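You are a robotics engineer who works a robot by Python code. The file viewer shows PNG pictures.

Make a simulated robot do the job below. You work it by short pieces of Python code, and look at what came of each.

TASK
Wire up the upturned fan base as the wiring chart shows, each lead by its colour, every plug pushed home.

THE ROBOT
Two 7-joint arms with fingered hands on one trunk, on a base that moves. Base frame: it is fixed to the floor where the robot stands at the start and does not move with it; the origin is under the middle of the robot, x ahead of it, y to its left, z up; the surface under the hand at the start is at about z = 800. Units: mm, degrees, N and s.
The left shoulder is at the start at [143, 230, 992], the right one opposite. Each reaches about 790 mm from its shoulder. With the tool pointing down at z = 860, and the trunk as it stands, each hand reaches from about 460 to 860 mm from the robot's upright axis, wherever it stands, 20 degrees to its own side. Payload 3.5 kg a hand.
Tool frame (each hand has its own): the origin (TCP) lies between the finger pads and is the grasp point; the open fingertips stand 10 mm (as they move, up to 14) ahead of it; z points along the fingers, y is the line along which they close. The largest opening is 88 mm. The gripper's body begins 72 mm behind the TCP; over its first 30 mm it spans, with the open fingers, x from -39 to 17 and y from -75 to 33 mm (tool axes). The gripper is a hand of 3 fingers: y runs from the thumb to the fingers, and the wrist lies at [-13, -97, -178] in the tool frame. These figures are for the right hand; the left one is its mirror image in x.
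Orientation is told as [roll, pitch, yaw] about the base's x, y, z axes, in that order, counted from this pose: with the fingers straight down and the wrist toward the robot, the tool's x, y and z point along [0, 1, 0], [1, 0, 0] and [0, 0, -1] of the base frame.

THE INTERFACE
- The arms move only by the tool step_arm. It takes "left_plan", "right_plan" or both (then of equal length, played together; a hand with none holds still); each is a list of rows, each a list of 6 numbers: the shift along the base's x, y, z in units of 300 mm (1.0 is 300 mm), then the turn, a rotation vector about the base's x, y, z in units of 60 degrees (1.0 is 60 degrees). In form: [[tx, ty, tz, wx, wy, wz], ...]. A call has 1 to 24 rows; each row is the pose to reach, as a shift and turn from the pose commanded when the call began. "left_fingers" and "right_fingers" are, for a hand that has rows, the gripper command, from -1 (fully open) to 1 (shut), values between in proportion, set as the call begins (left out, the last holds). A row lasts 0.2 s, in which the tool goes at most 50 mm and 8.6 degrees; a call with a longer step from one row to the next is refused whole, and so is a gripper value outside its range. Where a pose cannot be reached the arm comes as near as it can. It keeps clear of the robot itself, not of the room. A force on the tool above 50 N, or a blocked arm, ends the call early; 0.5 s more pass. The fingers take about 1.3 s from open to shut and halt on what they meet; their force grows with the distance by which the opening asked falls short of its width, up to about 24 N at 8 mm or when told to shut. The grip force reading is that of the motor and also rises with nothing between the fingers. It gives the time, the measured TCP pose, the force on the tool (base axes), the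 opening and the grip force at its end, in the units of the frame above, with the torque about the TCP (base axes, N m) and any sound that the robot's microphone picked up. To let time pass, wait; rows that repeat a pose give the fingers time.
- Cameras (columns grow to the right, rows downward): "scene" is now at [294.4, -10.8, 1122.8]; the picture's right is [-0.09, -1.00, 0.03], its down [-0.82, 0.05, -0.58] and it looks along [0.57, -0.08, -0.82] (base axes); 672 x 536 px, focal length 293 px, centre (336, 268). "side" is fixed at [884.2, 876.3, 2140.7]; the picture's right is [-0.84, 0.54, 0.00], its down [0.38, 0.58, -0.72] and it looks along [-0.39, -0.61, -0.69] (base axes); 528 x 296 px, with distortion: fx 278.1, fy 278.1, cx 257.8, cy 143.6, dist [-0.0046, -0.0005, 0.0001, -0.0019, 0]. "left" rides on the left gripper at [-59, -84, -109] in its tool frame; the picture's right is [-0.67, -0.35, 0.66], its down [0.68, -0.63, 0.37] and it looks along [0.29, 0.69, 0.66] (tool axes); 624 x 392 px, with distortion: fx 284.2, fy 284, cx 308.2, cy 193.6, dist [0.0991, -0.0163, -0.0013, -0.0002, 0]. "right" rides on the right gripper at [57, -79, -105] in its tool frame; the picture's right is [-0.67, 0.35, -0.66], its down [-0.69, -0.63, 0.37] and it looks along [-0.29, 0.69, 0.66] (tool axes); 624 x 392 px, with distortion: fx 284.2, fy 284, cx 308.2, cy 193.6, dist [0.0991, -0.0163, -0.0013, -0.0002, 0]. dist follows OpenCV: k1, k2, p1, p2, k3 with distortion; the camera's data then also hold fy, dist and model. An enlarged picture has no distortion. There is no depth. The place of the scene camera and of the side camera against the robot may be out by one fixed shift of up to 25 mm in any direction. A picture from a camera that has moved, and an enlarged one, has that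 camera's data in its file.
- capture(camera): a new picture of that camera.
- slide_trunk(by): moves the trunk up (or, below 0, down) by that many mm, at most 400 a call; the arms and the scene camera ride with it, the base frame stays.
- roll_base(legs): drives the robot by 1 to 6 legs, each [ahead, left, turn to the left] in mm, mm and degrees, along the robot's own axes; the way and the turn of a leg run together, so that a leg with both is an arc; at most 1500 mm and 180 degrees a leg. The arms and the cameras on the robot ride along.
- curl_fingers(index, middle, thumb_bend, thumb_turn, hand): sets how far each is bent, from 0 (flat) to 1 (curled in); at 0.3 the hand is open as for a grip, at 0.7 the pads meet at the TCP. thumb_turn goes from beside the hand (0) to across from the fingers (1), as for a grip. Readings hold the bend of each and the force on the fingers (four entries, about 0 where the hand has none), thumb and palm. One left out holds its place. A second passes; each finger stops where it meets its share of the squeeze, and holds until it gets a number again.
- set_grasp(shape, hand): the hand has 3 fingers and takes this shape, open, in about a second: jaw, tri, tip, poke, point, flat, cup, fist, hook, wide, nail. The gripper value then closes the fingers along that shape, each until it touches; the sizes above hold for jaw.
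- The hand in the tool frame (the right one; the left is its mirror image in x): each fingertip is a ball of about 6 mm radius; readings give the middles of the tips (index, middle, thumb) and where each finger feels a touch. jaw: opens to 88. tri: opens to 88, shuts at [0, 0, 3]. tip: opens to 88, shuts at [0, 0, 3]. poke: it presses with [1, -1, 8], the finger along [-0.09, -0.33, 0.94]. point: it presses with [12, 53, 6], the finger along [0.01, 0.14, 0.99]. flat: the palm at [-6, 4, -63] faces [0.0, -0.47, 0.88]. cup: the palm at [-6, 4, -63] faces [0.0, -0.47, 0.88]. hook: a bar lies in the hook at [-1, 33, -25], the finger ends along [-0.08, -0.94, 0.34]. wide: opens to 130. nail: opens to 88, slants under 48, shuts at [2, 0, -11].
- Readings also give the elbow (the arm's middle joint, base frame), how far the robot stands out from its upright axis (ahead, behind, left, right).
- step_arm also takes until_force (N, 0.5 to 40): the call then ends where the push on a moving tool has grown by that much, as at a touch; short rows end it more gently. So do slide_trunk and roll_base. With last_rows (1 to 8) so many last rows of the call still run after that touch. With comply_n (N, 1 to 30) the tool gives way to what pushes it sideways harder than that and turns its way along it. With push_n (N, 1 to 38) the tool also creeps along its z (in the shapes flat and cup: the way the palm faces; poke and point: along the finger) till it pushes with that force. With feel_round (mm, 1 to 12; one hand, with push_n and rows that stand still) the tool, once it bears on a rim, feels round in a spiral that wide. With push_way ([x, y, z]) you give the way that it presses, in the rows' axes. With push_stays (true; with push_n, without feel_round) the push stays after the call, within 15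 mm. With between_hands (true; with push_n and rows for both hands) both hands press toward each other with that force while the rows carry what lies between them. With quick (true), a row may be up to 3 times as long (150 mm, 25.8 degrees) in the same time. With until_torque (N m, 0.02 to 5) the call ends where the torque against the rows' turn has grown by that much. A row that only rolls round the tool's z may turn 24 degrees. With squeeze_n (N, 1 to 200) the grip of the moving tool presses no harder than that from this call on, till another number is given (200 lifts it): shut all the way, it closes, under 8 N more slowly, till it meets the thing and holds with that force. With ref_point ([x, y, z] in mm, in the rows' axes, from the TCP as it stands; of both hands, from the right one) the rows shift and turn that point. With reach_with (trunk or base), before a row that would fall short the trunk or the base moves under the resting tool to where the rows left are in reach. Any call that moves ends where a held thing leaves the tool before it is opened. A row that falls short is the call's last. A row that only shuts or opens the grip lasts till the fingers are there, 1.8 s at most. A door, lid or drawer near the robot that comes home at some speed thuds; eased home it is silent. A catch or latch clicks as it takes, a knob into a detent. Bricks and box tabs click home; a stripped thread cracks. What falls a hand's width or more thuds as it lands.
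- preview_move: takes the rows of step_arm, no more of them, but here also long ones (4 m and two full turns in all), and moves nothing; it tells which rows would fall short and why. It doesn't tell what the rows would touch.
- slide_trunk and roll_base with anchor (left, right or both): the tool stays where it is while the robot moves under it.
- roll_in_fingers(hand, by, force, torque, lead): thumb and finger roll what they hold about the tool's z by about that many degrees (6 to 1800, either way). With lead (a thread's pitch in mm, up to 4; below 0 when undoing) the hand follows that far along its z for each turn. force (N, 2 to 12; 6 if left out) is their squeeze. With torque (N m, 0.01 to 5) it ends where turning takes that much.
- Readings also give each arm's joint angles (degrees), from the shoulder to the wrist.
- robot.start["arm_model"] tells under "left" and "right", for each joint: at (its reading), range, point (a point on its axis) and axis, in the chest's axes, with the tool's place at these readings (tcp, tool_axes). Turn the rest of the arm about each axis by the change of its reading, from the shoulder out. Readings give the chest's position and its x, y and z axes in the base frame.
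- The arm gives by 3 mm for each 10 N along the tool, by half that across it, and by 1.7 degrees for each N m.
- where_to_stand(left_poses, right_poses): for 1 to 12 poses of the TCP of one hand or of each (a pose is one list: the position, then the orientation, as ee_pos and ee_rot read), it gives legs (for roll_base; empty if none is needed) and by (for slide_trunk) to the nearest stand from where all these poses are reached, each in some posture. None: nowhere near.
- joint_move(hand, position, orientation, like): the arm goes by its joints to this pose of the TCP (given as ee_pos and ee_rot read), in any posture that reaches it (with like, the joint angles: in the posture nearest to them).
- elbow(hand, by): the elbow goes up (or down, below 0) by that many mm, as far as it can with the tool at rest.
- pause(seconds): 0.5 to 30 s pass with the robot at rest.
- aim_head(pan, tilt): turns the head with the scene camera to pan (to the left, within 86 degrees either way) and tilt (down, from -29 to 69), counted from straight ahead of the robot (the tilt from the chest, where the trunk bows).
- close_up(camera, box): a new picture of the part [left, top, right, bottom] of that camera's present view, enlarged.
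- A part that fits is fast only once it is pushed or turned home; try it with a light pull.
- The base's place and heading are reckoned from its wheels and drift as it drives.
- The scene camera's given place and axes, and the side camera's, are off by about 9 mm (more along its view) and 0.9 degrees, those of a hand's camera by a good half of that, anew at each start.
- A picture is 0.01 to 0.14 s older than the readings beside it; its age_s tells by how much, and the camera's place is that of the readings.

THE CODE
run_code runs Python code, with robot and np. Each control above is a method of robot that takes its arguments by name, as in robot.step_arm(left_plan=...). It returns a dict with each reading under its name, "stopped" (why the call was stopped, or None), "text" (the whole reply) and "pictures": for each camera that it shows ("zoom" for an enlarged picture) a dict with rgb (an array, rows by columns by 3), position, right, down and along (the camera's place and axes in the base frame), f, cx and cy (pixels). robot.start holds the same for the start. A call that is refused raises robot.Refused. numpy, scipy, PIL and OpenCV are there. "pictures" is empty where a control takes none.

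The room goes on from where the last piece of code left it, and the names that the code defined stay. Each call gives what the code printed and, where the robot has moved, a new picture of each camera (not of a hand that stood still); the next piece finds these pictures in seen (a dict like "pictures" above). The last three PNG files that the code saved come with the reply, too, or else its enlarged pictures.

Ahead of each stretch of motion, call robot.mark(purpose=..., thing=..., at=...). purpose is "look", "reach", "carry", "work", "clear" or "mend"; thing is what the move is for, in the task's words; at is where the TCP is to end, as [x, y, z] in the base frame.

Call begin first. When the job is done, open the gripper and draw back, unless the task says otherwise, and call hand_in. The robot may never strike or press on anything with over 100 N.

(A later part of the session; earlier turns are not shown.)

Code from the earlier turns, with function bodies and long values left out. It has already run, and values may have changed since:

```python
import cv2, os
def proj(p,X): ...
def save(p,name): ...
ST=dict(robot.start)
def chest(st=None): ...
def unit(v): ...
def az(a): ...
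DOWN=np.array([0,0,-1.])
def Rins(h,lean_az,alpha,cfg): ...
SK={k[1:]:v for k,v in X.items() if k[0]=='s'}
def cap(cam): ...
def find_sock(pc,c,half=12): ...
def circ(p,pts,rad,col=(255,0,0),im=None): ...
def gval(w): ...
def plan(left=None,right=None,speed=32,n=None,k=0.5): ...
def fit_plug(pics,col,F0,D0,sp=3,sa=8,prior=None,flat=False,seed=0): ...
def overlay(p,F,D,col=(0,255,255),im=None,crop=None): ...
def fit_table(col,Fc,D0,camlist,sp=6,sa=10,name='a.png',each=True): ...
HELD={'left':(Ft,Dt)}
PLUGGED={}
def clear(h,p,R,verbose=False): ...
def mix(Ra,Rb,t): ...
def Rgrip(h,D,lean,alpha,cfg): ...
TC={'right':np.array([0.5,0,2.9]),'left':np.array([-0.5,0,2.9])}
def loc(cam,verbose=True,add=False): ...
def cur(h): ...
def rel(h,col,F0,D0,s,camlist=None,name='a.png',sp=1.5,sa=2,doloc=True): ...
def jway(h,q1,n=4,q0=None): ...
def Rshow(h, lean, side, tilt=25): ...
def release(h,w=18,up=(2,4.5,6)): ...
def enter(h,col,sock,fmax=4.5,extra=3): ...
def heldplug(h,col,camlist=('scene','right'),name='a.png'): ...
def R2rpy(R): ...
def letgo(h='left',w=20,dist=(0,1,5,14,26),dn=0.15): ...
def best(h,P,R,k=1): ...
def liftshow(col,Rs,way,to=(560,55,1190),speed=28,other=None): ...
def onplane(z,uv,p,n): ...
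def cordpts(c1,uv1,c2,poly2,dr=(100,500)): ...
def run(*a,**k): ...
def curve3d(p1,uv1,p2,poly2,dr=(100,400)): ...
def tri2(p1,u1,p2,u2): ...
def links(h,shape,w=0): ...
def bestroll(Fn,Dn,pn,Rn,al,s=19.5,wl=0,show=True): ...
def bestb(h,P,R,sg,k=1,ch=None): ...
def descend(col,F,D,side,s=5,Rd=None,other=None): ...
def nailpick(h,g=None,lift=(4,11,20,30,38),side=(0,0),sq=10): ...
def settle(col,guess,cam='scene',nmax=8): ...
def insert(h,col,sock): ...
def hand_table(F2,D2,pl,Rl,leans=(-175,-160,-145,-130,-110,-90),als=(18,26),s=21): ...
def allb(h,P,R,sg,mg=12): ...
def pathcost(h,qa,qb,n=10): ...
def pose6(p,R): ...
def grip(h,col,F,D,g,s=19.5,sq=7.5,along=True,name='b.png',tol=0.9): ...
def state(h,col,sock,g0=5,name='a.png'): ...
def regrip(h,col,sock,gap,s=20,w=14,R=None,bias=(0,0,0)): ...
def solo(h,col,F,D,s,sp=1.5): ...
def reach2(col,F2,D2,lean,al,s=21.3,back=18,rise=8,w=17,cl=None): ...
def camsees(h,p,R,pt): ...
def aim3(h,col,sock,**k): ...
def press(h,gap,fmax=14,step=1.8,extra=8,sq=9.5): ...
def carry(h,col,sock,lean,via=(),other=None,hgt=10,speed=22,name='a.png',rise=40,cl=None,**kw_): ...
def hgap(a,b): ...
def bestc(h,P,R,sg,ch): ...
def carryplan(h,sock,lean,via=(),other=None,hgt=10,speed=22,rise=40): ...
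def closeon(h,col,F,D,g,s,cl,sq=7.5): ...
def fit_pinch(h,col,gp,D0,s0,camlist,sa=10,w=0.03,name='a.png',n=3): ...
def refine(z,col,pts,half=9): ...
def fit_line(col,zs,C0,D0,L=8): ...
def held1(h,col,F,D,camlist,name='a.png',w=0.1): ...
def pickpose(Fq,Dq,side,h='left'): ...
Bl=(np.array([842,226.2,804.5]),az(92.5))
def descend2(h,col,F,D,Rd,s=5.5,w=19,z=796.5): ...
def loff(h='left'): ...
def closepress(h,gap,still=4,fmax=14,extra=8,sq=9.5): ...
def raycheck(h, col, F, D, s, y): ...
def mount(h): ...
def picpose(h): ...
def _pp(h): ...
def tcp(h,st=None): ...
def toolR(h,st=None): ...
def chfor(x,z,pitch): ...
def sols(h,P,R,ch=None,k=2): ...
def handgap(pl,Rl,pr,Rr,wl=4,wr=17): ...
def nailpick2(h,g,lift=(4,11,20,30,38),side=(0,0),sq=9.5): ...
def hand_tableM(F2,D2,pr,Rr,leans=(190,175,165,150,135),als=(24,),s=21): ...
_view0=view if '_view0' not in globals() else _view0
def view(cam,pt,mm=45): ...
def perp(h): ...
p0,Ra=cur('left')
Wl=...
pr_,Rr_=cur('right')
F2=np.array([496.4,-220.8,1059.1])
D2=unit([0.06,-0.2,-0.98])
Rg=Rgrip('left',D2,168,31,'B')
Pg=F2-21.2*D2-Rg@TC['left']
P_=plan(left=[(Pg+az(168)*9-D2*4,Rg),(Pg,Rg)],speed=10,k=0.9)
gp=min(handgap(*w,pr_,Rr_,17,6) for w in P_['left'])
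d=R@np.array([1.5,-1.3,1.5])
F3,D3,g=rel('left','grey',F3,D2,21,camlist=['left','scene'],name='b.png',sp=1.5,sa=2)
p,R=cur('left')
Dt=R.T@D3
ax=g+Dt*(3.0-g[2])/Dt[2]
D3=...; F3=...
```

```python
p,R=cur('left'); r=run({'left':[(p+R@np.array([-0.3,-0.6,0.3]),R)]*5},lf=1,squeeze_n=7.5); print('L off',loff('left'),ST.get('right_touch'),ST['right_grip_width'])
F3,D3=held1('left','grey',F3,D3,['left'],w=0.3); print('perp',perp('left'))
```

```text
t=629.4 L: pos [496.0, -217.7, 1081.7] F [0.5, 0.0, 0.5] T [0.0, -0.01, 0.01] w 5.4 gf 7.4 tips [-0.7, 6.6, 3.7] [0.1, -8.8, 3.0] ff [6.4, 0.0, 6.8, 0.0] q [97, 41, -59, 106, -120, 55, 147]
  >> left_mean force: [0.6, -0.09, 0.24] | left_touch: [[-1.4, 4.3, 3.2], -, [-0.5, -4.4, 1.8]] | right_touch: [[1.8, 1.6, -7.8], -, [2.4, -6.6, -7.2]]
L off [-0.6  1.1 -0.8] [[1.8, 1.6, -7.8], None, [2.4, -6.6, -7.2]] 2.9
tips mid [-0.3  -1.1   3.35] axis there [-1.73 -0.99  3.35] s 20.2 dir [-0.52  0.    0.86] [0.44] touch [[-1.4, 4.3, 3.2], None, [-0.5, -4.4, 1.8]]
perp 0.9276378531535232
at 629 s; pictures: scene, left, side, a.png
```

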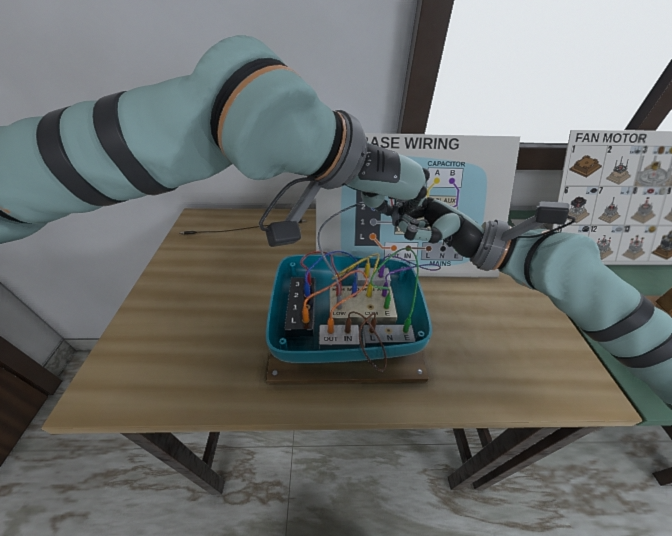

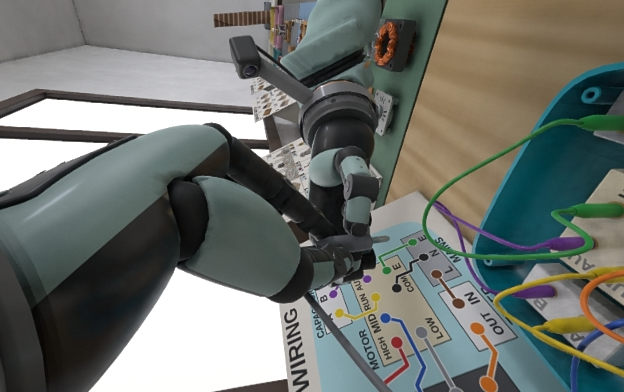

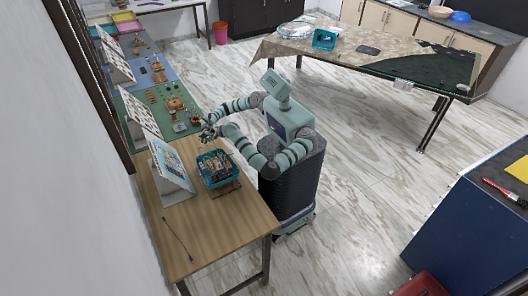

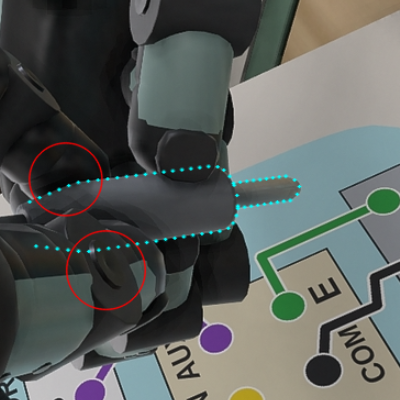

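```python
pr_,Rr_=cur('right'); robot.mark(purpose='clear',thing='grey lead',at=[float(v) for v in pr_-Rr_[:,2]*45])
r=letgo('right',w=20,dist=(0,1,5,14,30,42),dn=0.0)
F3,D3=held1('left','grey',F3,D3,['left','scene'],w=0.3); print('perp',perp('left'))
viaL=[(472,-172,1078),(472,-112,1045),(490,-99,1008)]
P_=carryplan('left','1',105,via=viaL,rise=30,speed=21); print(len(P_['left']),min(handgap(*w,*cur('right'),5,20) for w in P_['left']))
```

```text
t=631.9 R: pos [504.2, -254.8, 1061.5] F [0.9, 0.0, -0.1] T [0.0, -0.05, -0.01] w 20.3 gf 0.1 tips [1.7, 16.3, -11.0] [1.9, -16.6, -11.7] ff [0.0, 0.0, 0.1, 0.1] q [31, 53, -10, 112, 129, -40, 51]
  >> left_touch: [[-0.6, 4.6, 2.6], -, [0.5, -4.7, 2.1]]
tips mid [-0.5  -0.85  3.2 ] axis there [-1.28 -0.72  3.2 ] s 21.6 dir [-0.45  0.    0.89] [0.45, 0.19] touch [[-0.6, 4.6, 2.6], None, [0.5, -4.7, 2.1]]
perp 0.005254351738258742
{'left': (45.5, 'plugs', 'thumb')} every row is in reach
19 34.46109891734635
at 632 s; pictures: scene, right, side, a.png
```

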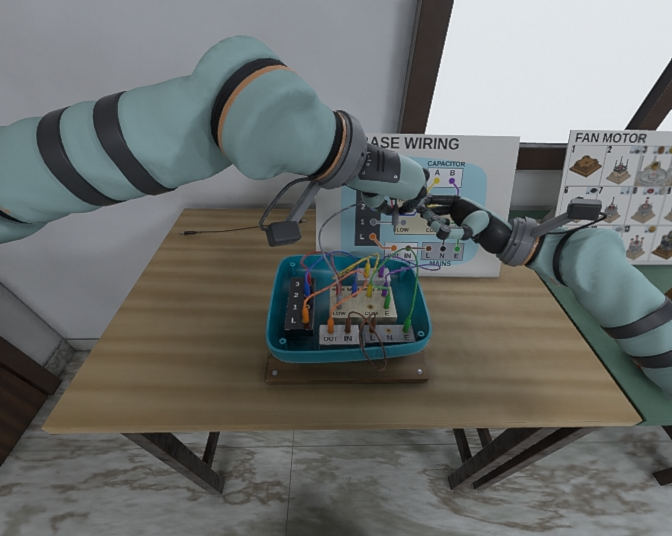

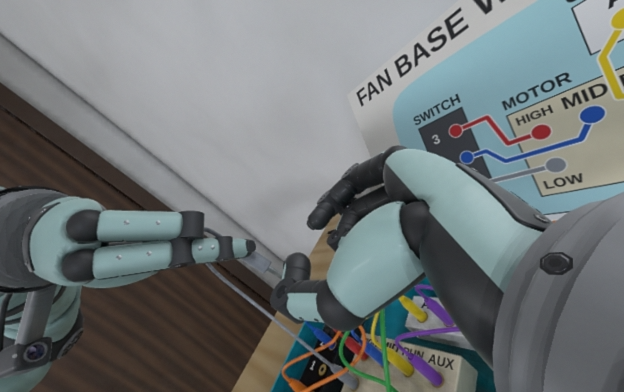

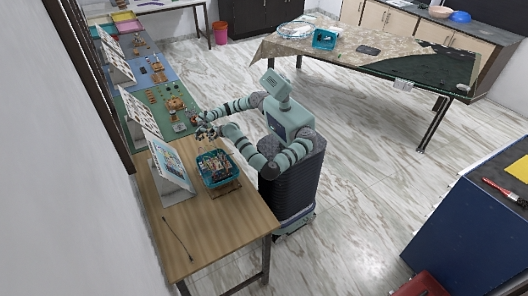

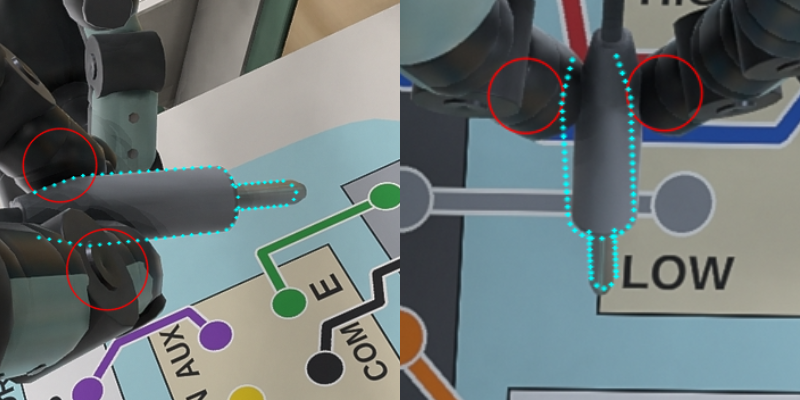

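```python
Dt=unit([-0.51,0,0.86]); HELD['left']=(np.array([-1.3,-0.9,3.3])+20.7*Dt,Dt); IGN=['orange']
T,D=carry('left','grey','1',105,via=viaL,rise=30,speed=21,cl=['left','scene'],hgt=11); print(perp('left'))
```

```text
t=636.3 L: pos [490.5, -97.6, 947.9] F [-0.3, 0.6, -0.4] T [0.02, -0.02, 0.0] w 5.0 gf 3.3 tips [-0.7, 7.3, 2.2] [-0.9, -9.6, 2.9] ff [3.4, 0.1, 3.5, 0.0] q [88, 42, -65, 80, -80, 99, 27]
  >> left_touch: [[-0.9, 3.9, 3.0], -, [0.4, -6.2, 2.2]]
 loc left 1 sockets: shift [-0.84  0.52 -0.19] turn [ 0.01  0.01 -0.02]
 loc scene 2 sockets: shift [-0.05  0.07 -0.2 ] turn [ 0.03  0.07 -0.01]
tip - socket [-1.33  0.19  9.62] dir [ 0.01 -0.01 -1.  ] tilt 0.7 q [0.39, 0.14] in hand [-12.06  -0.78  22.1 ] [-0.5  -0.01  0.87]
-0.5695969395049756
at 636 s; pictures: scene, left, side, a.png
```

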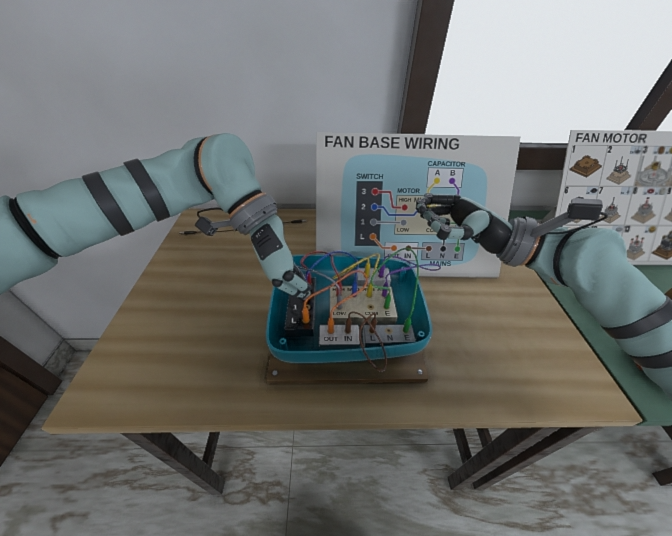

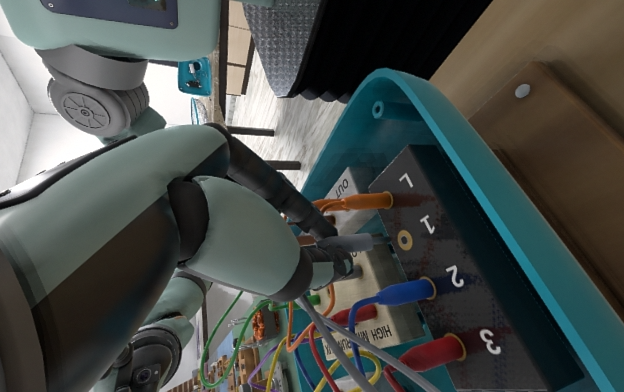

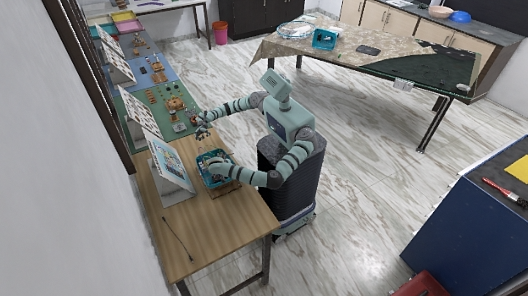

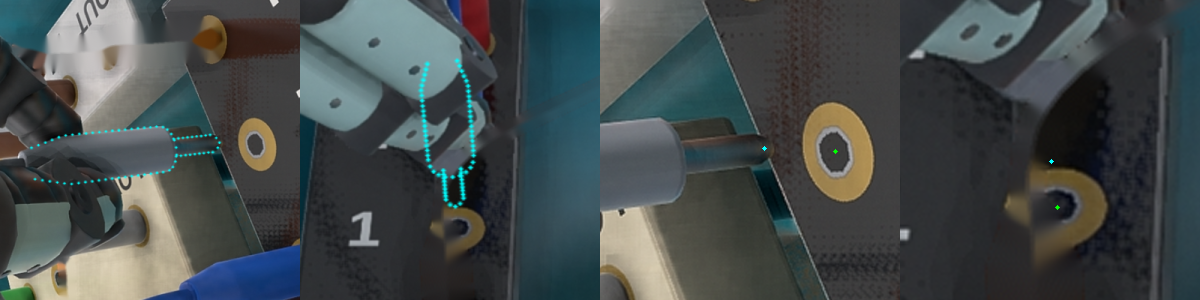

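```python
IGN=[]; ims=[]
for c in('scene','right','side'):
    loc(c,False) if c!='side' else None
    z=_view0(c,SK['1']+[0,0,14],20)
    if z is None: continue
    im=np.clip((z['rgb']/255.)**0.6*255,0,255).astype(np.uint8); im=circ(z,[T,T-14*D,SK['1']],0.4,(0,255,255),im=im)
    c_=proj(z,SK['1']+[0,0,14])[0]; hh=20*z['f']/np.linalg.norm(SK['1']-z['position']); M=np.float32([[220/hh,0,220-c_[0]*220/hh],[0,220/hh,220-c_[1]*220/hh]]); ims.append(cv2.warpAffine(im,M,(440,440),flags=cv2.INTER_CUBIC))
save(np.hstack(ims),'a.png')
p,R=cur('left'); Fq,Dq=held1('left','grey',T-14*D,D,['left'],w=0.3,name='b.png'); print(Fq+14*Dq-SK['1'],Dq)
```

```text
tips mid [-0.8  -1.15  2.55] axis there [-1.41 -1.14  2.55] s 20.7 dir [-0.55 -0.05  0.83] [0.41] touch [[-0.9, 3.9, 3.0], None, [0.4, -6.2, 2.2]]
[-0.05  3.45 11.3 ] [ 0.03  0.07 -1.  ]
at 636 s; pictures: a.png, b.png
```

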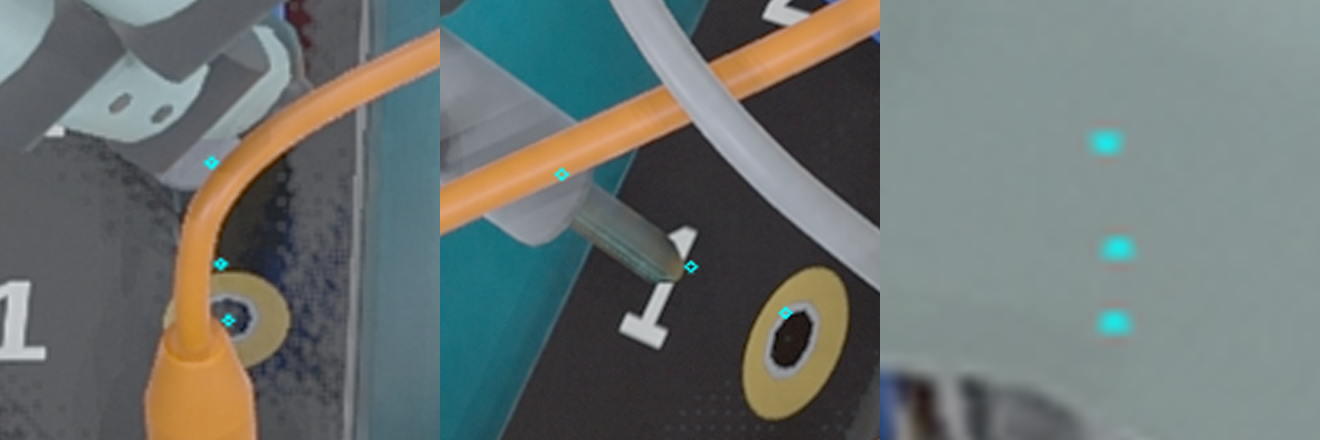

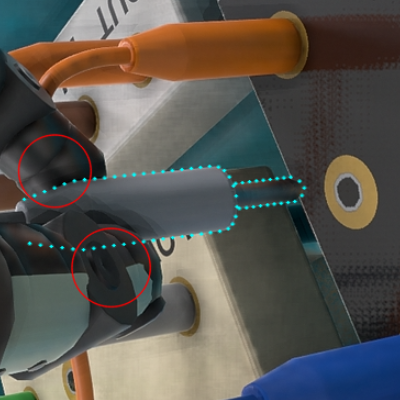

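```python
def vreg(cam,sock,pt,mm=24,uv=None):
    z=view(cam,pt,mm); Xs,q,_=find_sock(z,SK[sock],40); print(' reg',cam,'q %.2f'%q,Xs-SK[sock])
    z=dict(z); dv=unit(Xs-z['position']); e=SK[sock]-Xs; z['position']=z['position']+e-dv*(e@dv); return z
IGN=['orange']; zs=[vreg(c,'1',SK['1']+[0,0,14]) for c in('left','right')]; IGN=[]
F,D,q=fit_plug(zs,'grey',(T+Fq+14*Dq)/2-14*DOWN,DOWN,2,3); print(F+14*D-SK['1'],D,q)
save(np.hstack([overlay(z,F,D,crop=28,im=circ(z,[SK['1']],0.5,(0,255,0))) for z in zs]),'a.png')
```

```text
 reg left q 1.00 [-31.8  14.3   0. ]
 reg right q 0.93 [-1.73 -2.19  0.  ]
[-0.18  3.93  9.62] [ 0.03  0.04 -1.  ] [0.0, 0.42]
at 636 s; pictures: a.png
```

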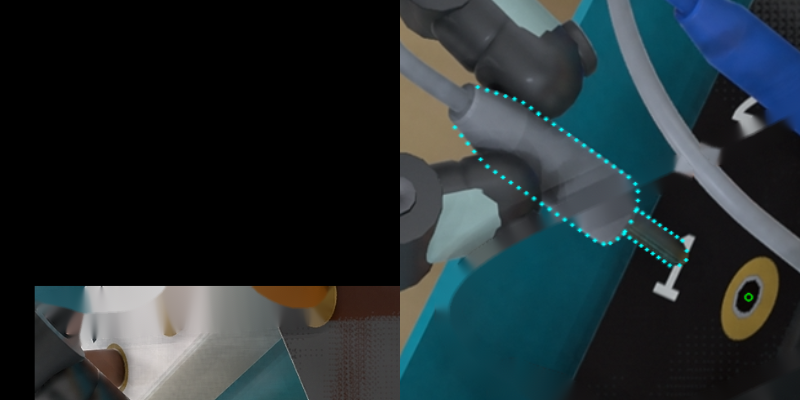

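```python
loc('left'); IGN=['orange']; zs=[view('left',SK['1']+[0,0,14],24),vreg('right','1',SK['1']+[0,0,14])]; IGN=[]
F,D,q=fit_plug(zs,'grey',SK['1']+[0,2,24],DOWN,2,3); print(F+14*D-SK['1'],D,q)
save(np.hstack([overlay(z,F,D,crop=28,im=circ(z,[SK['1']],0.5,(0,255,0))) for z in zs]),'a.png')
p,R=cur('left'); print(R.T@(F-p),R.T@D)
```

```text
loc left 1 sockets: shift [-0.84  0.52 -0.19] turn [ 0.01  0.01 -0.02]
 reg right q 0.93 [-1.74 -2.19  0.  ]
[-0.46  2.46 10.71] [ 0.03  0.05 -1.  ] [0.43, 0.41]
[-12.6   -1.78  20.53] [-0.54 -0.04  0.84]
at 636 s; pictures: a.png
```

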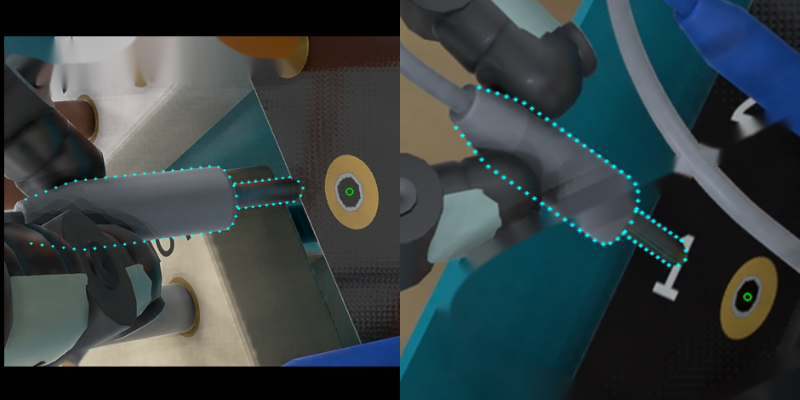

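```python
HELD['left']=(R.T@(F-p),R.T@D)
r=enter('left','grey','1',fmax=4); print('perp',perp('left'))
p,R=cur('left'); print('tip by travel',p+R@(HELD['left'][0]+14*HELD['left'][1])-SK['1'])
zs=[_view0(c,SK['1']+[0,0,12],22) for c in('left','right')]; save(np.hstack([np.clip((z['rgb']/255.)**0.7*255,0,255).astype(np.uint8) for z in zs]),'a.png')
```

```text
t=639.1 L: pos [493.9, -98.0, 928.4] F [-0.6, -0.1, 0.4] T [0.03, 0.03, 0.0] w 2.0 gf 7.6 tips [-0.9, 7.7, 2.9] [1.2, -9.5, 2.2] ff [7.7, 0.0, 7.4, 0.0] q [85, 41, -65, 78, -79, 98, 24]
  >> left_touch: [[-0.9, 4.1, 2.9], -, [0.0, -5.5, 1.7]] | stopped in row 12 (left hand): the force on the tool changed by as much as was asked; the commanded pose now l
perp 0.6118695851530037
tip by travel [ 0.76  0.64 -9.5 ]
at 639 s; pictures: scene, left, side, a.png
```

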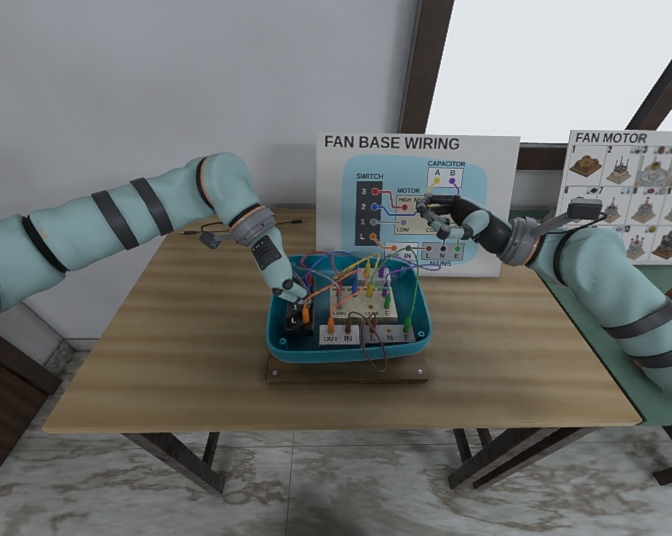

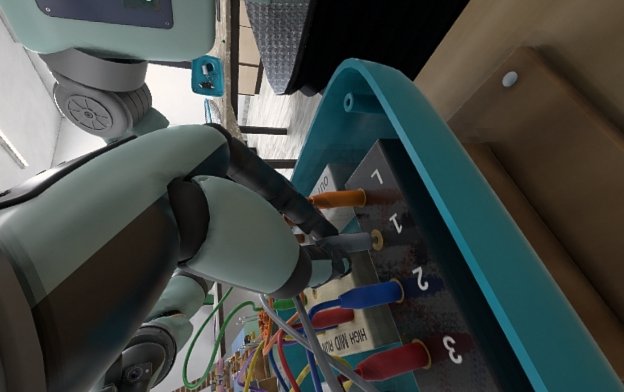

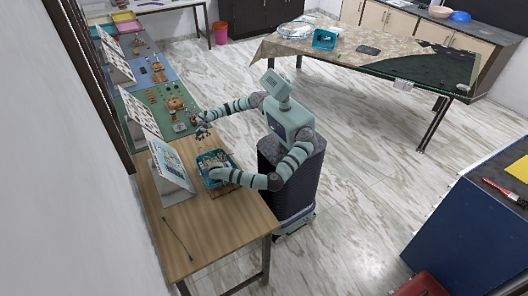

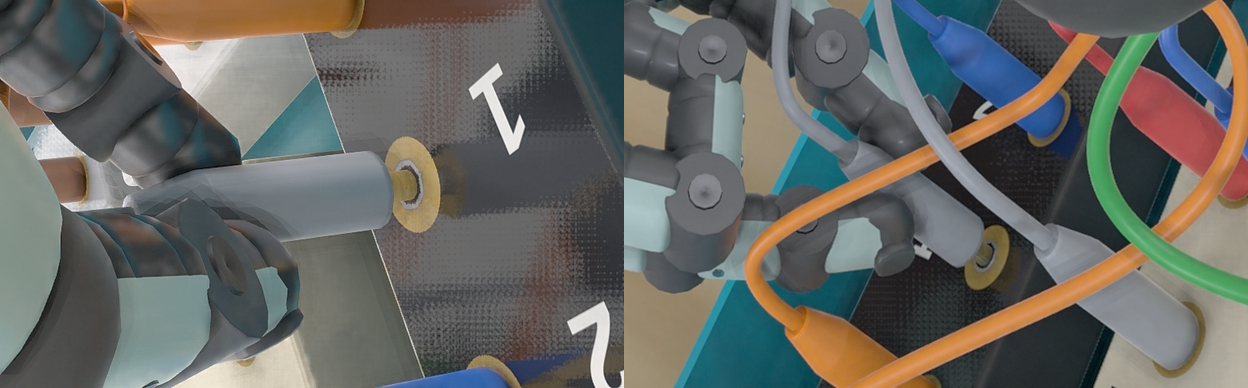

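```python
r=press('left',5.5,extra=7)
if 'snap' in r['text']: PLUGGED['1']='grey'
zs=[_view0(c,SK['1']+[0,0,12],22) for c in('left','right')]; save(np.hstack([np.clip((z['rgb']/255.)**0.7*255,0,255).astype(np.uint8) for z in zs]),'a.png')
```

```text
t=640.9 L: pos [493.3, -99.3, 920.7] F [0.2, -0.9, 9.2] T [0.0, 0.08, -0.02] w 4.1 gf 9.4 tips [-0.4, 7.1, 3.0] [2.3, -8.3, 2.5] ff [10.2, 0.1, 9.6, 0.0] q [84, 41, -65, 77, -79, 97, 23]
  >> left_touch: [[-0.5, 4.4, 2.8], -, [1.0, -3.6, 1.6]] | heard: snap
at 641 s; pictures: scene, left, side, a.png
```

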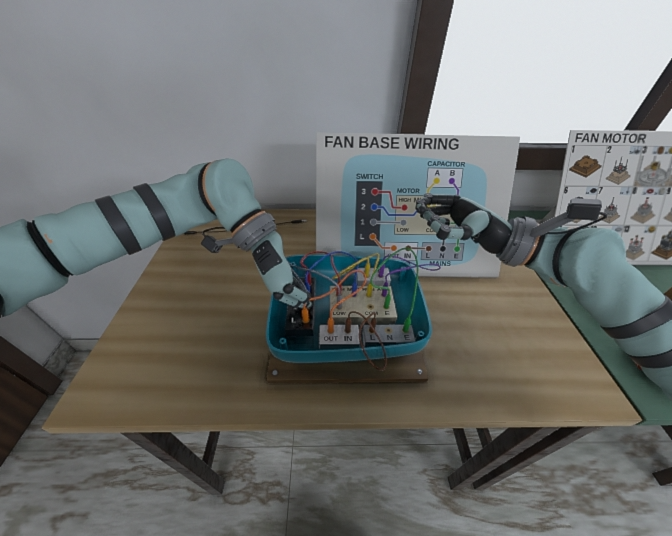

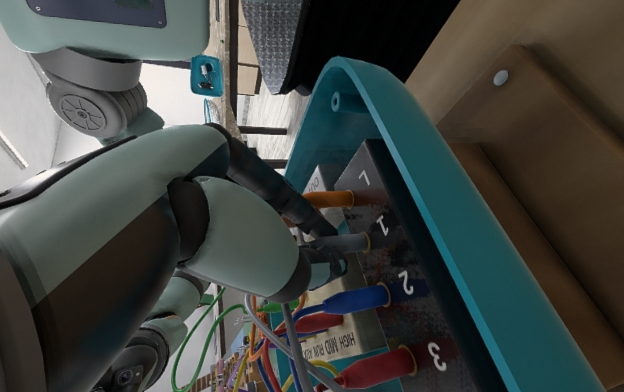

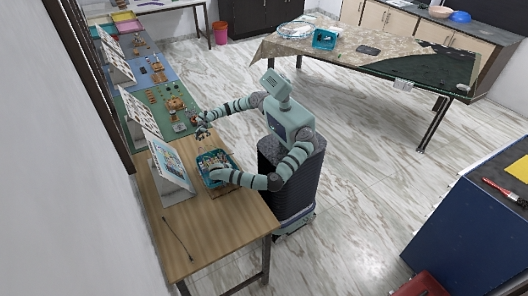

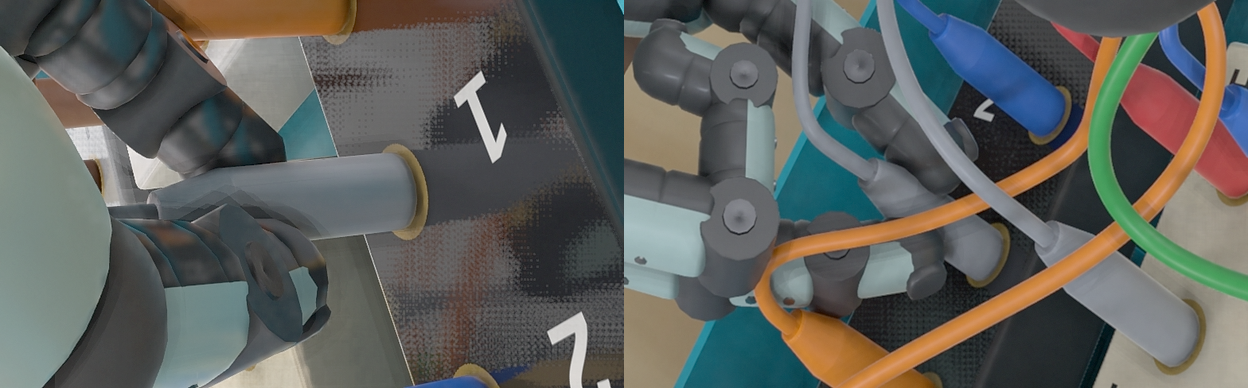

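```python
HELD.clear(); CHU=chest(); CHL=chfor(113,902,27.9)
Pq,Rd=pickpose(*Bl,1); Rs=Rshow('left',84,1,8)
Pi=np.array([690,215,1035.])
print('up',sols('left',Pi,Rd,k=3)); print('low',sols('left',Pi-[0,0,172],Rd,CHL,k=3)); print('pick',sols('left',Pq,Rd,CHL,k=2))
Rm=mix(Rd,Rs,0.5)
for P_,ch in(([680,150,930],CHL),([680,150,1102],CHU)): print(P_,[s for s in sols('left',np.array(P_,float),Rm,ch,k=3) if s[0][5]<0])
print('show',sols('left',np.array([505,40,1190.]),Rs,k=3))
RWR=Rins('right',-120,33,'B')
for P_ in([520,-400,1080],[550,-380,1090]):
    P_=np.array(P_,float); print(P_,best('right',P_,RWR),[s for s in sols('right',P_-[0,0,172],RWR,CHL,k=2) if s[0][5]>0],clear('right',P_-[0,0,172],RWR))
qR=best('right',np.array([520,-400,1080.]),RWR)[0][0]
for w in jway('right',qR,8): print(np.round(w[0]),np.round(w[1][:,2],2),clear('right',*w))
```

```text
up [([116, 64, -110, 64, -91, 57, -169], 3, 1234), ([124, 61, -126, 64, -76, 49, -170], 2, 1256), ([107, 65, -93, 64, -104, 64, -170], 2, 1209), ([78, 54, -31, 64, 84, -95, 48], 62, 1106), ([83, 59, -45, 64, 90, -88, 48], 62, 1130), ([90, 62, -60, 64, 97, -80, 48], 62, 1156)]
low [([144, 85, -107, 90, -108, 71, -161], 11, 1025), ([162, 81, -132, 90, -96, 61, -159], 8, 1059), ([121, 86, -77, 90, -120, 82, -165], 7, 988), ([90, 76, -32, 90, 100, -104, 66], 54, 914), ([102, 82, -51, 90, 103, -93, 64], 54, 950), ([84, 69, -18, 90, 97, -115, 67], 49, 880)]
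pick []
[680, 150, 930] [([81, 63, -1, 84, 116, -106, 74], 48, 860), ([82, 71, -11, 84, 120, -94, 69], 44, 886), ([87, 78, -24, 84, 125, -84, 64], 39, 915)]
[680, 150, 1102] [([75, 45, -3, 57, 102, -101, 53], 55, 1085), ([76, 51, -14, 57, 109, -94, 51], 55, 1099), ([79, 56, -26, 57, 116, -86, 49], 48, 1116)]
show [([46, 74, -11, 114, -74, 40, -130], 30, 1082), ([52, 83, -24, 114, -55, 30, -139], 30, 1127), ([44, 64, -3, 114, -88, 52, -128], 30, 1041), ([46, 74, -11, 114, 127, -40, 70], 30, 1082), ([44, 64, -3, 114, 119, -52, 79], 30, 1041), ([52, 83, -24, 114, 140, -30, 56], 24, 1127)]
[ 520. -400. 1080.] [([117, 74, -108, 66, -58, 121, -10], 39)] [([104, 94, -56, 90, -73, 126, 11], 38, 977), ([84, 88, -28, 90, -85, 134, 13], 30, 941)] (107.6, 'rim', 'finger')
[ 550. -380. 1090.] [([115, 67, -105, 56, -61, 127, -13], 37)] [([117, 88, -68, 83, -73, 126, 11], 38, 987), ([99, 84, -42, 83, -85, 133, 13], 31, 953)] (90.0, 'rim', 'finger')
[ 573. -244. 1060.] [ 0.1   0.98 -0.14] (118.0, 'rim', 'ring')
[ 621. -240. 1084.] [ 0.35  0.91 -0.24] (123.9, 'rim', 'wrist')
[ 635. -231. 1121.] [ 0.51  0.83 -0.22] (127.5, 'rim', 'wrist')
[ 621. -216. 1145.] [ 0.56  0.81 -0.17] (125.3, 'plugs', 'cam')
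[ 592. -212. 1140.] [ 0.5   0.84 -0.19] (130.9, 'rim', 'cam')
[ 565. -238. 1112.] [ 0.41  0.84 -0.36] (151.2, 'rim', 'cam')
[ 546. -304. 1085.] [ 0.33  0.72 -0.61] (186.5, 'rim', 'thumb')
[ 526. -398. 1082.] [ 0.28  0.47 -0.83] (218.7, 'chart', 'cam')
at 641 s; pictures: none, as the robot has not moved
```

```python
print(cur('left'), cur('right'))
```

```text
(array([493.36, -97.79, 922.  ]), array([[ 0.24, -0.96,  0.11],
       [-0.8 , -0.26, -0.53],
       [ 0.54,  0.04, -0.84]])) (array([ 504.05, -255.28, 1060.77]), array([[ 0.01,  0.99, -0.17],
       [-0.05,  0.17,  0.98],
       [ 1.  ,  0.  ,  0.05]]))
at 641 s; pictures: none, as the robot has not moved
```

```python
c=cap('scene'); 
from PIL import Image
Image.fromarray(c['rgb']).resize((1344,1072)).save('a.png')
```

```text
at 641 s; pictures: a.png
```

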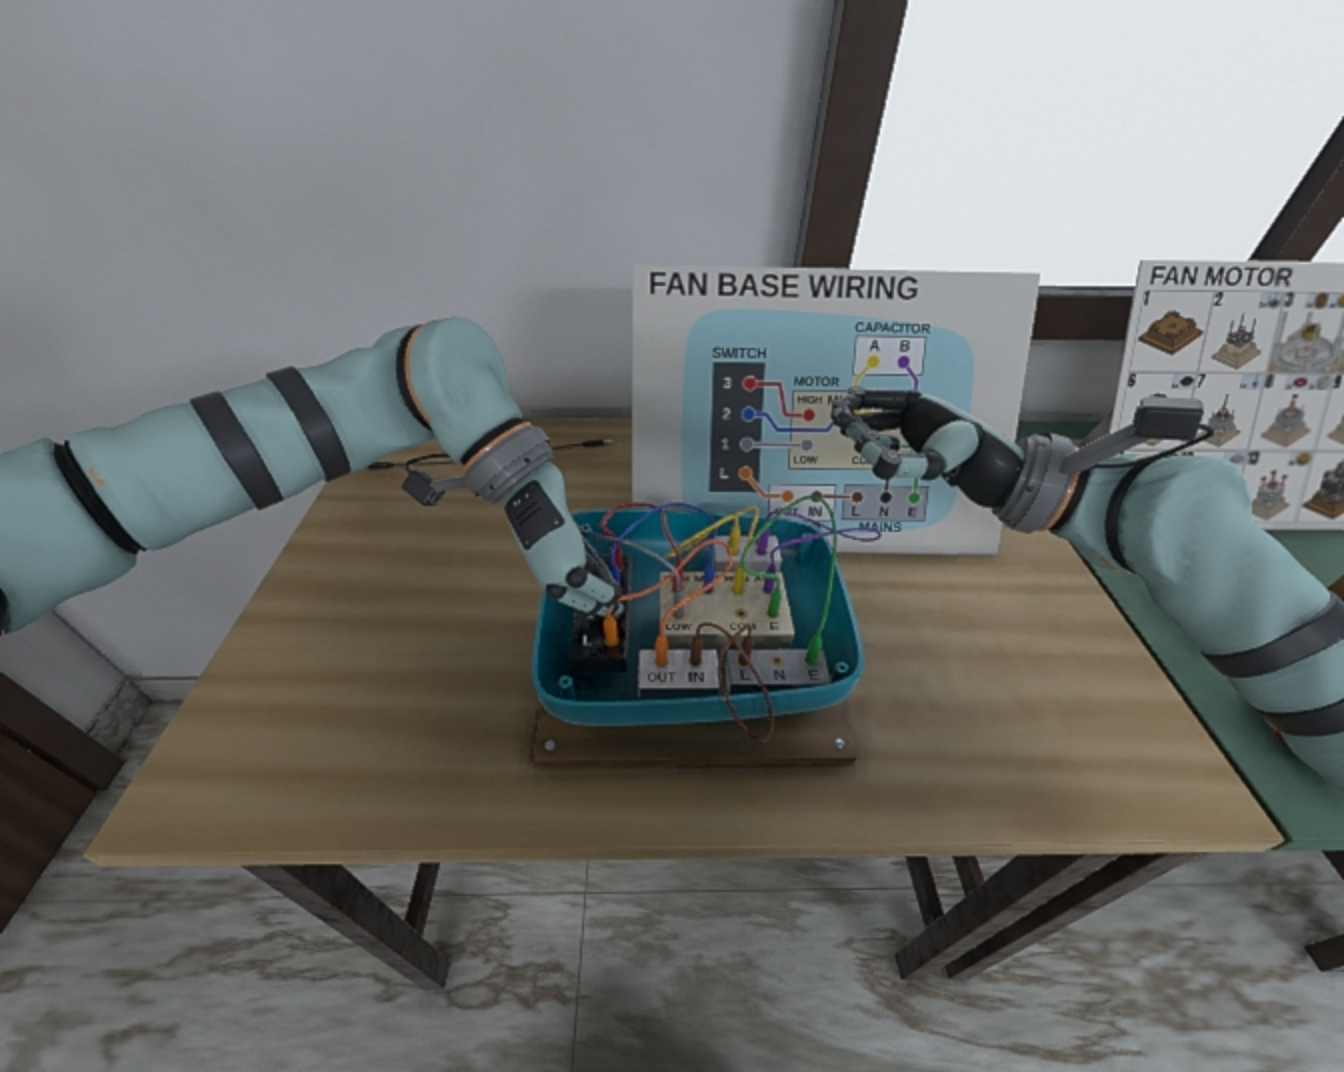

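```python
a=_view0('scene',np.array([493,-105,935.]),70); b=cap('left'); s_=_view0('side',np.array([493,-105,935.]),90)
save(a['rgb'],'a.png'); save(cv2.resize(b['rgb'],None,fx=2,fy=2),'b.png'); save(s_['rgb'],'c.png')
```

```text
at 641 s; pictures: a.png, b.png, c.png
```

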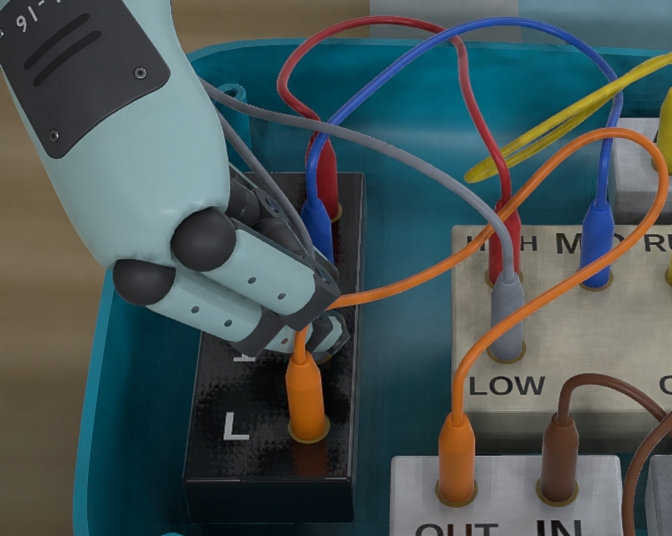

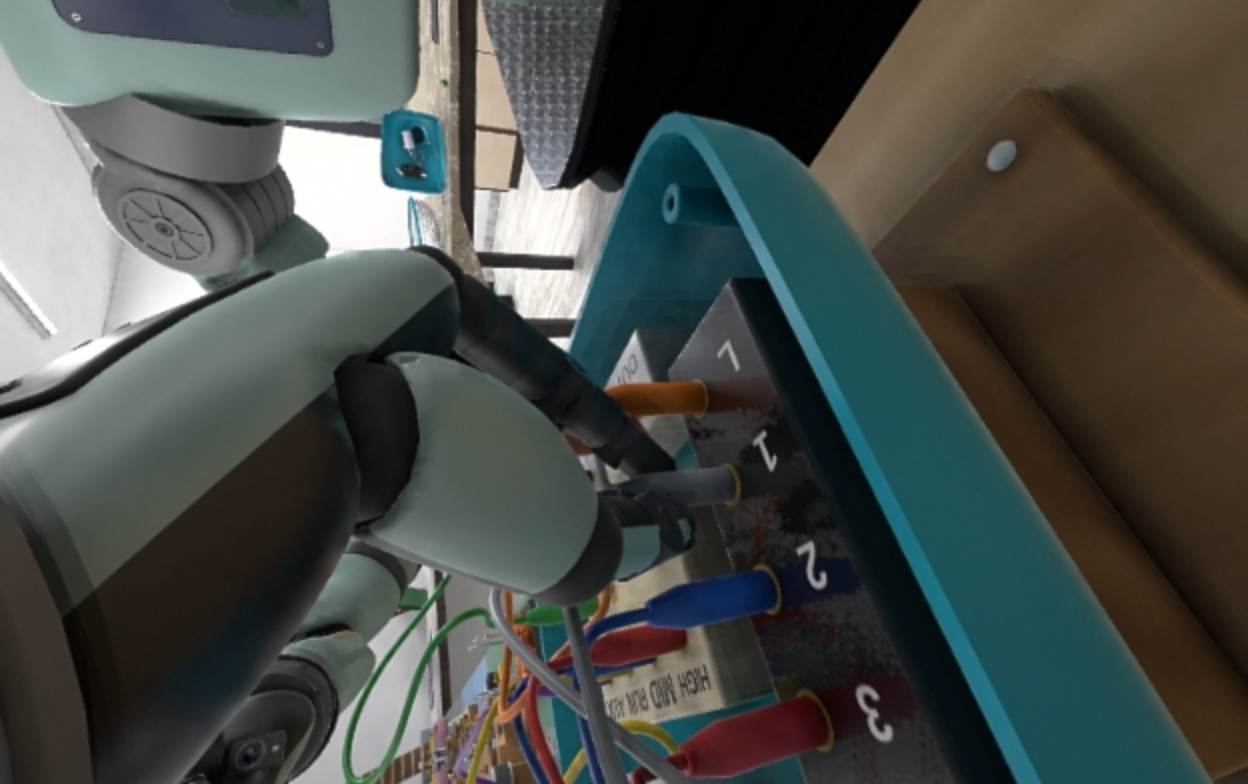

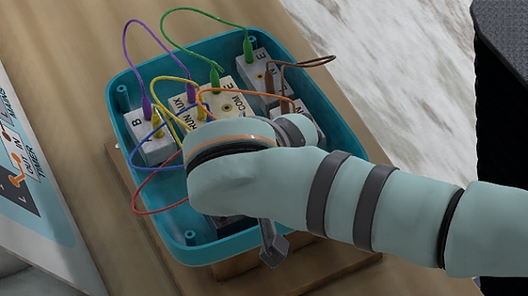

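```python
p0,Ra=cur('left')
pts=[p0+[-1,5,7],p0+[-4,18,20],p0+[-9,42,42],p0+[-13,70,70]]
print([clear('left',p,Ra) for p in pts])
robot.mark(purpose='clear',thing='grey lead',at=[480,-20,1020])
r=run({'left':[(p0,Ra),(p0+[0,0.5,1.5],Ra),(p0+[-0.5,2,4],Ra),(pts[0],Ra),(p0+[-2,10,12],Ra),(pts[1],Ra),(p0+[-6,29,30],Ra),(pts[2],Ra),(p0+[-11,56,56],Ra),(pts[3],Ra)]},lf=gval(17))
a=_view0('scene',np.array([493,-105,945.]),90); save(a,'a.png')
```

```text
[(33.5, 'plugs', 'finger'), (50.5, 'rim', 'thumb'), (75.2, 'rim', 'thumb'), (110.9, 'rim', 'thumb')]
t=645.4 L: pos [480.2, -28.5, 987.4] F [1.1, -0.1, 0.6] T [-0.02, 0.0, 0.03] w 17.7 gf 0.1 tips [0.6, 14.7, 3.4] [0.3, -15.1, 1.6] ff [0.0, 0.0, 0.0, 0.1] q [86, 55, -62, 86, -76, 105, 22]
at 645 s; pictures: scene, left, side, a.png
```

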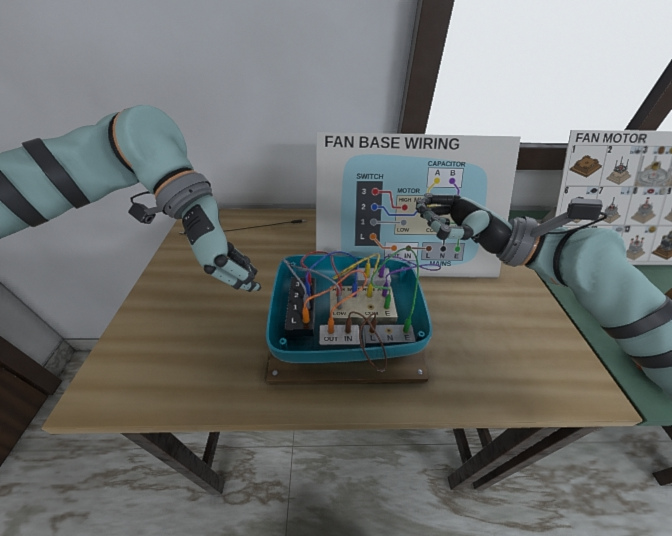

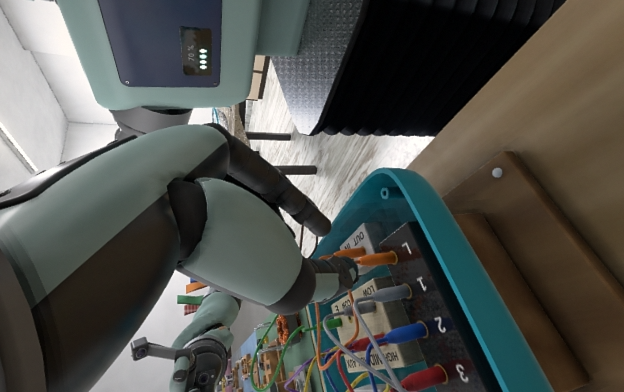

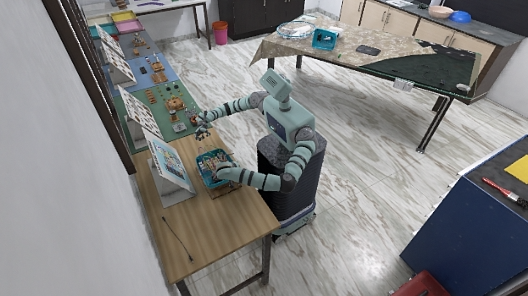

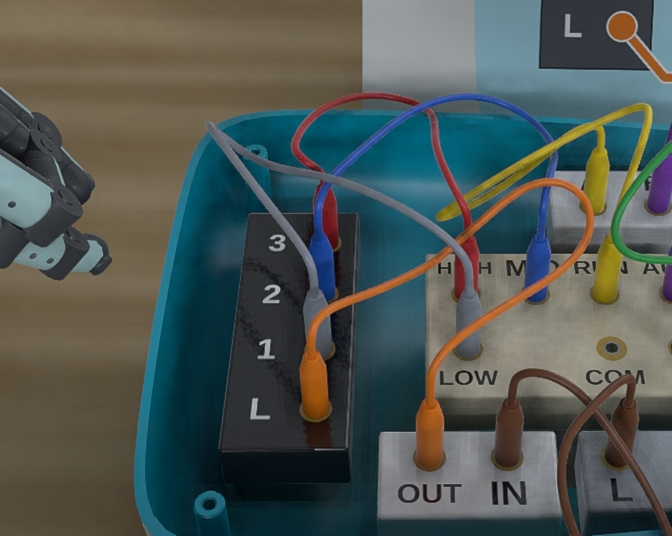

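```python
print(Bl, cur('left')[0], ST['left_joint angles'], ST['right_joint angles'])
o=fit_table('black',*Bl,['scene','side'])
a=_view0('scene',np.array([860,80,805.]),200); b=_view0('side',np.array([860,80,805.]),200)
save(a,'b.png'); save(b,'c.png')
Pq,Rd=pickpose(*Bl,1); print(Pq,R2rpy(Rd))
print(robot.where_to_stand(left_poses=[list(Pq)+list(R2rpy(Rd))])['text'])
```

```text
(array([842. , 226.2, 804.5]), array([-0.04,  1.  ,  0.  ])) [482.16 -27.45 986.93] [86.0, 54.7, -62.0, 86.1, -75.6, 104.7, 21.7] [30.9, 53.0, -9.5, 111.7, 128.8, -39.7, 50.7]
black scene [842.71 226.41 804.5 ] az 92.0 [0.3]
black side [840.37 225.23 804.5 ] az 92.8 [0.48]
[841.96 222.59 796.  ] [0.  0.  2.5]
legs: [[150.0, 75.0, 0.0]]
by: -100.0
at 645 s; pictures: scene, side, a.png, b.png, c.png
```

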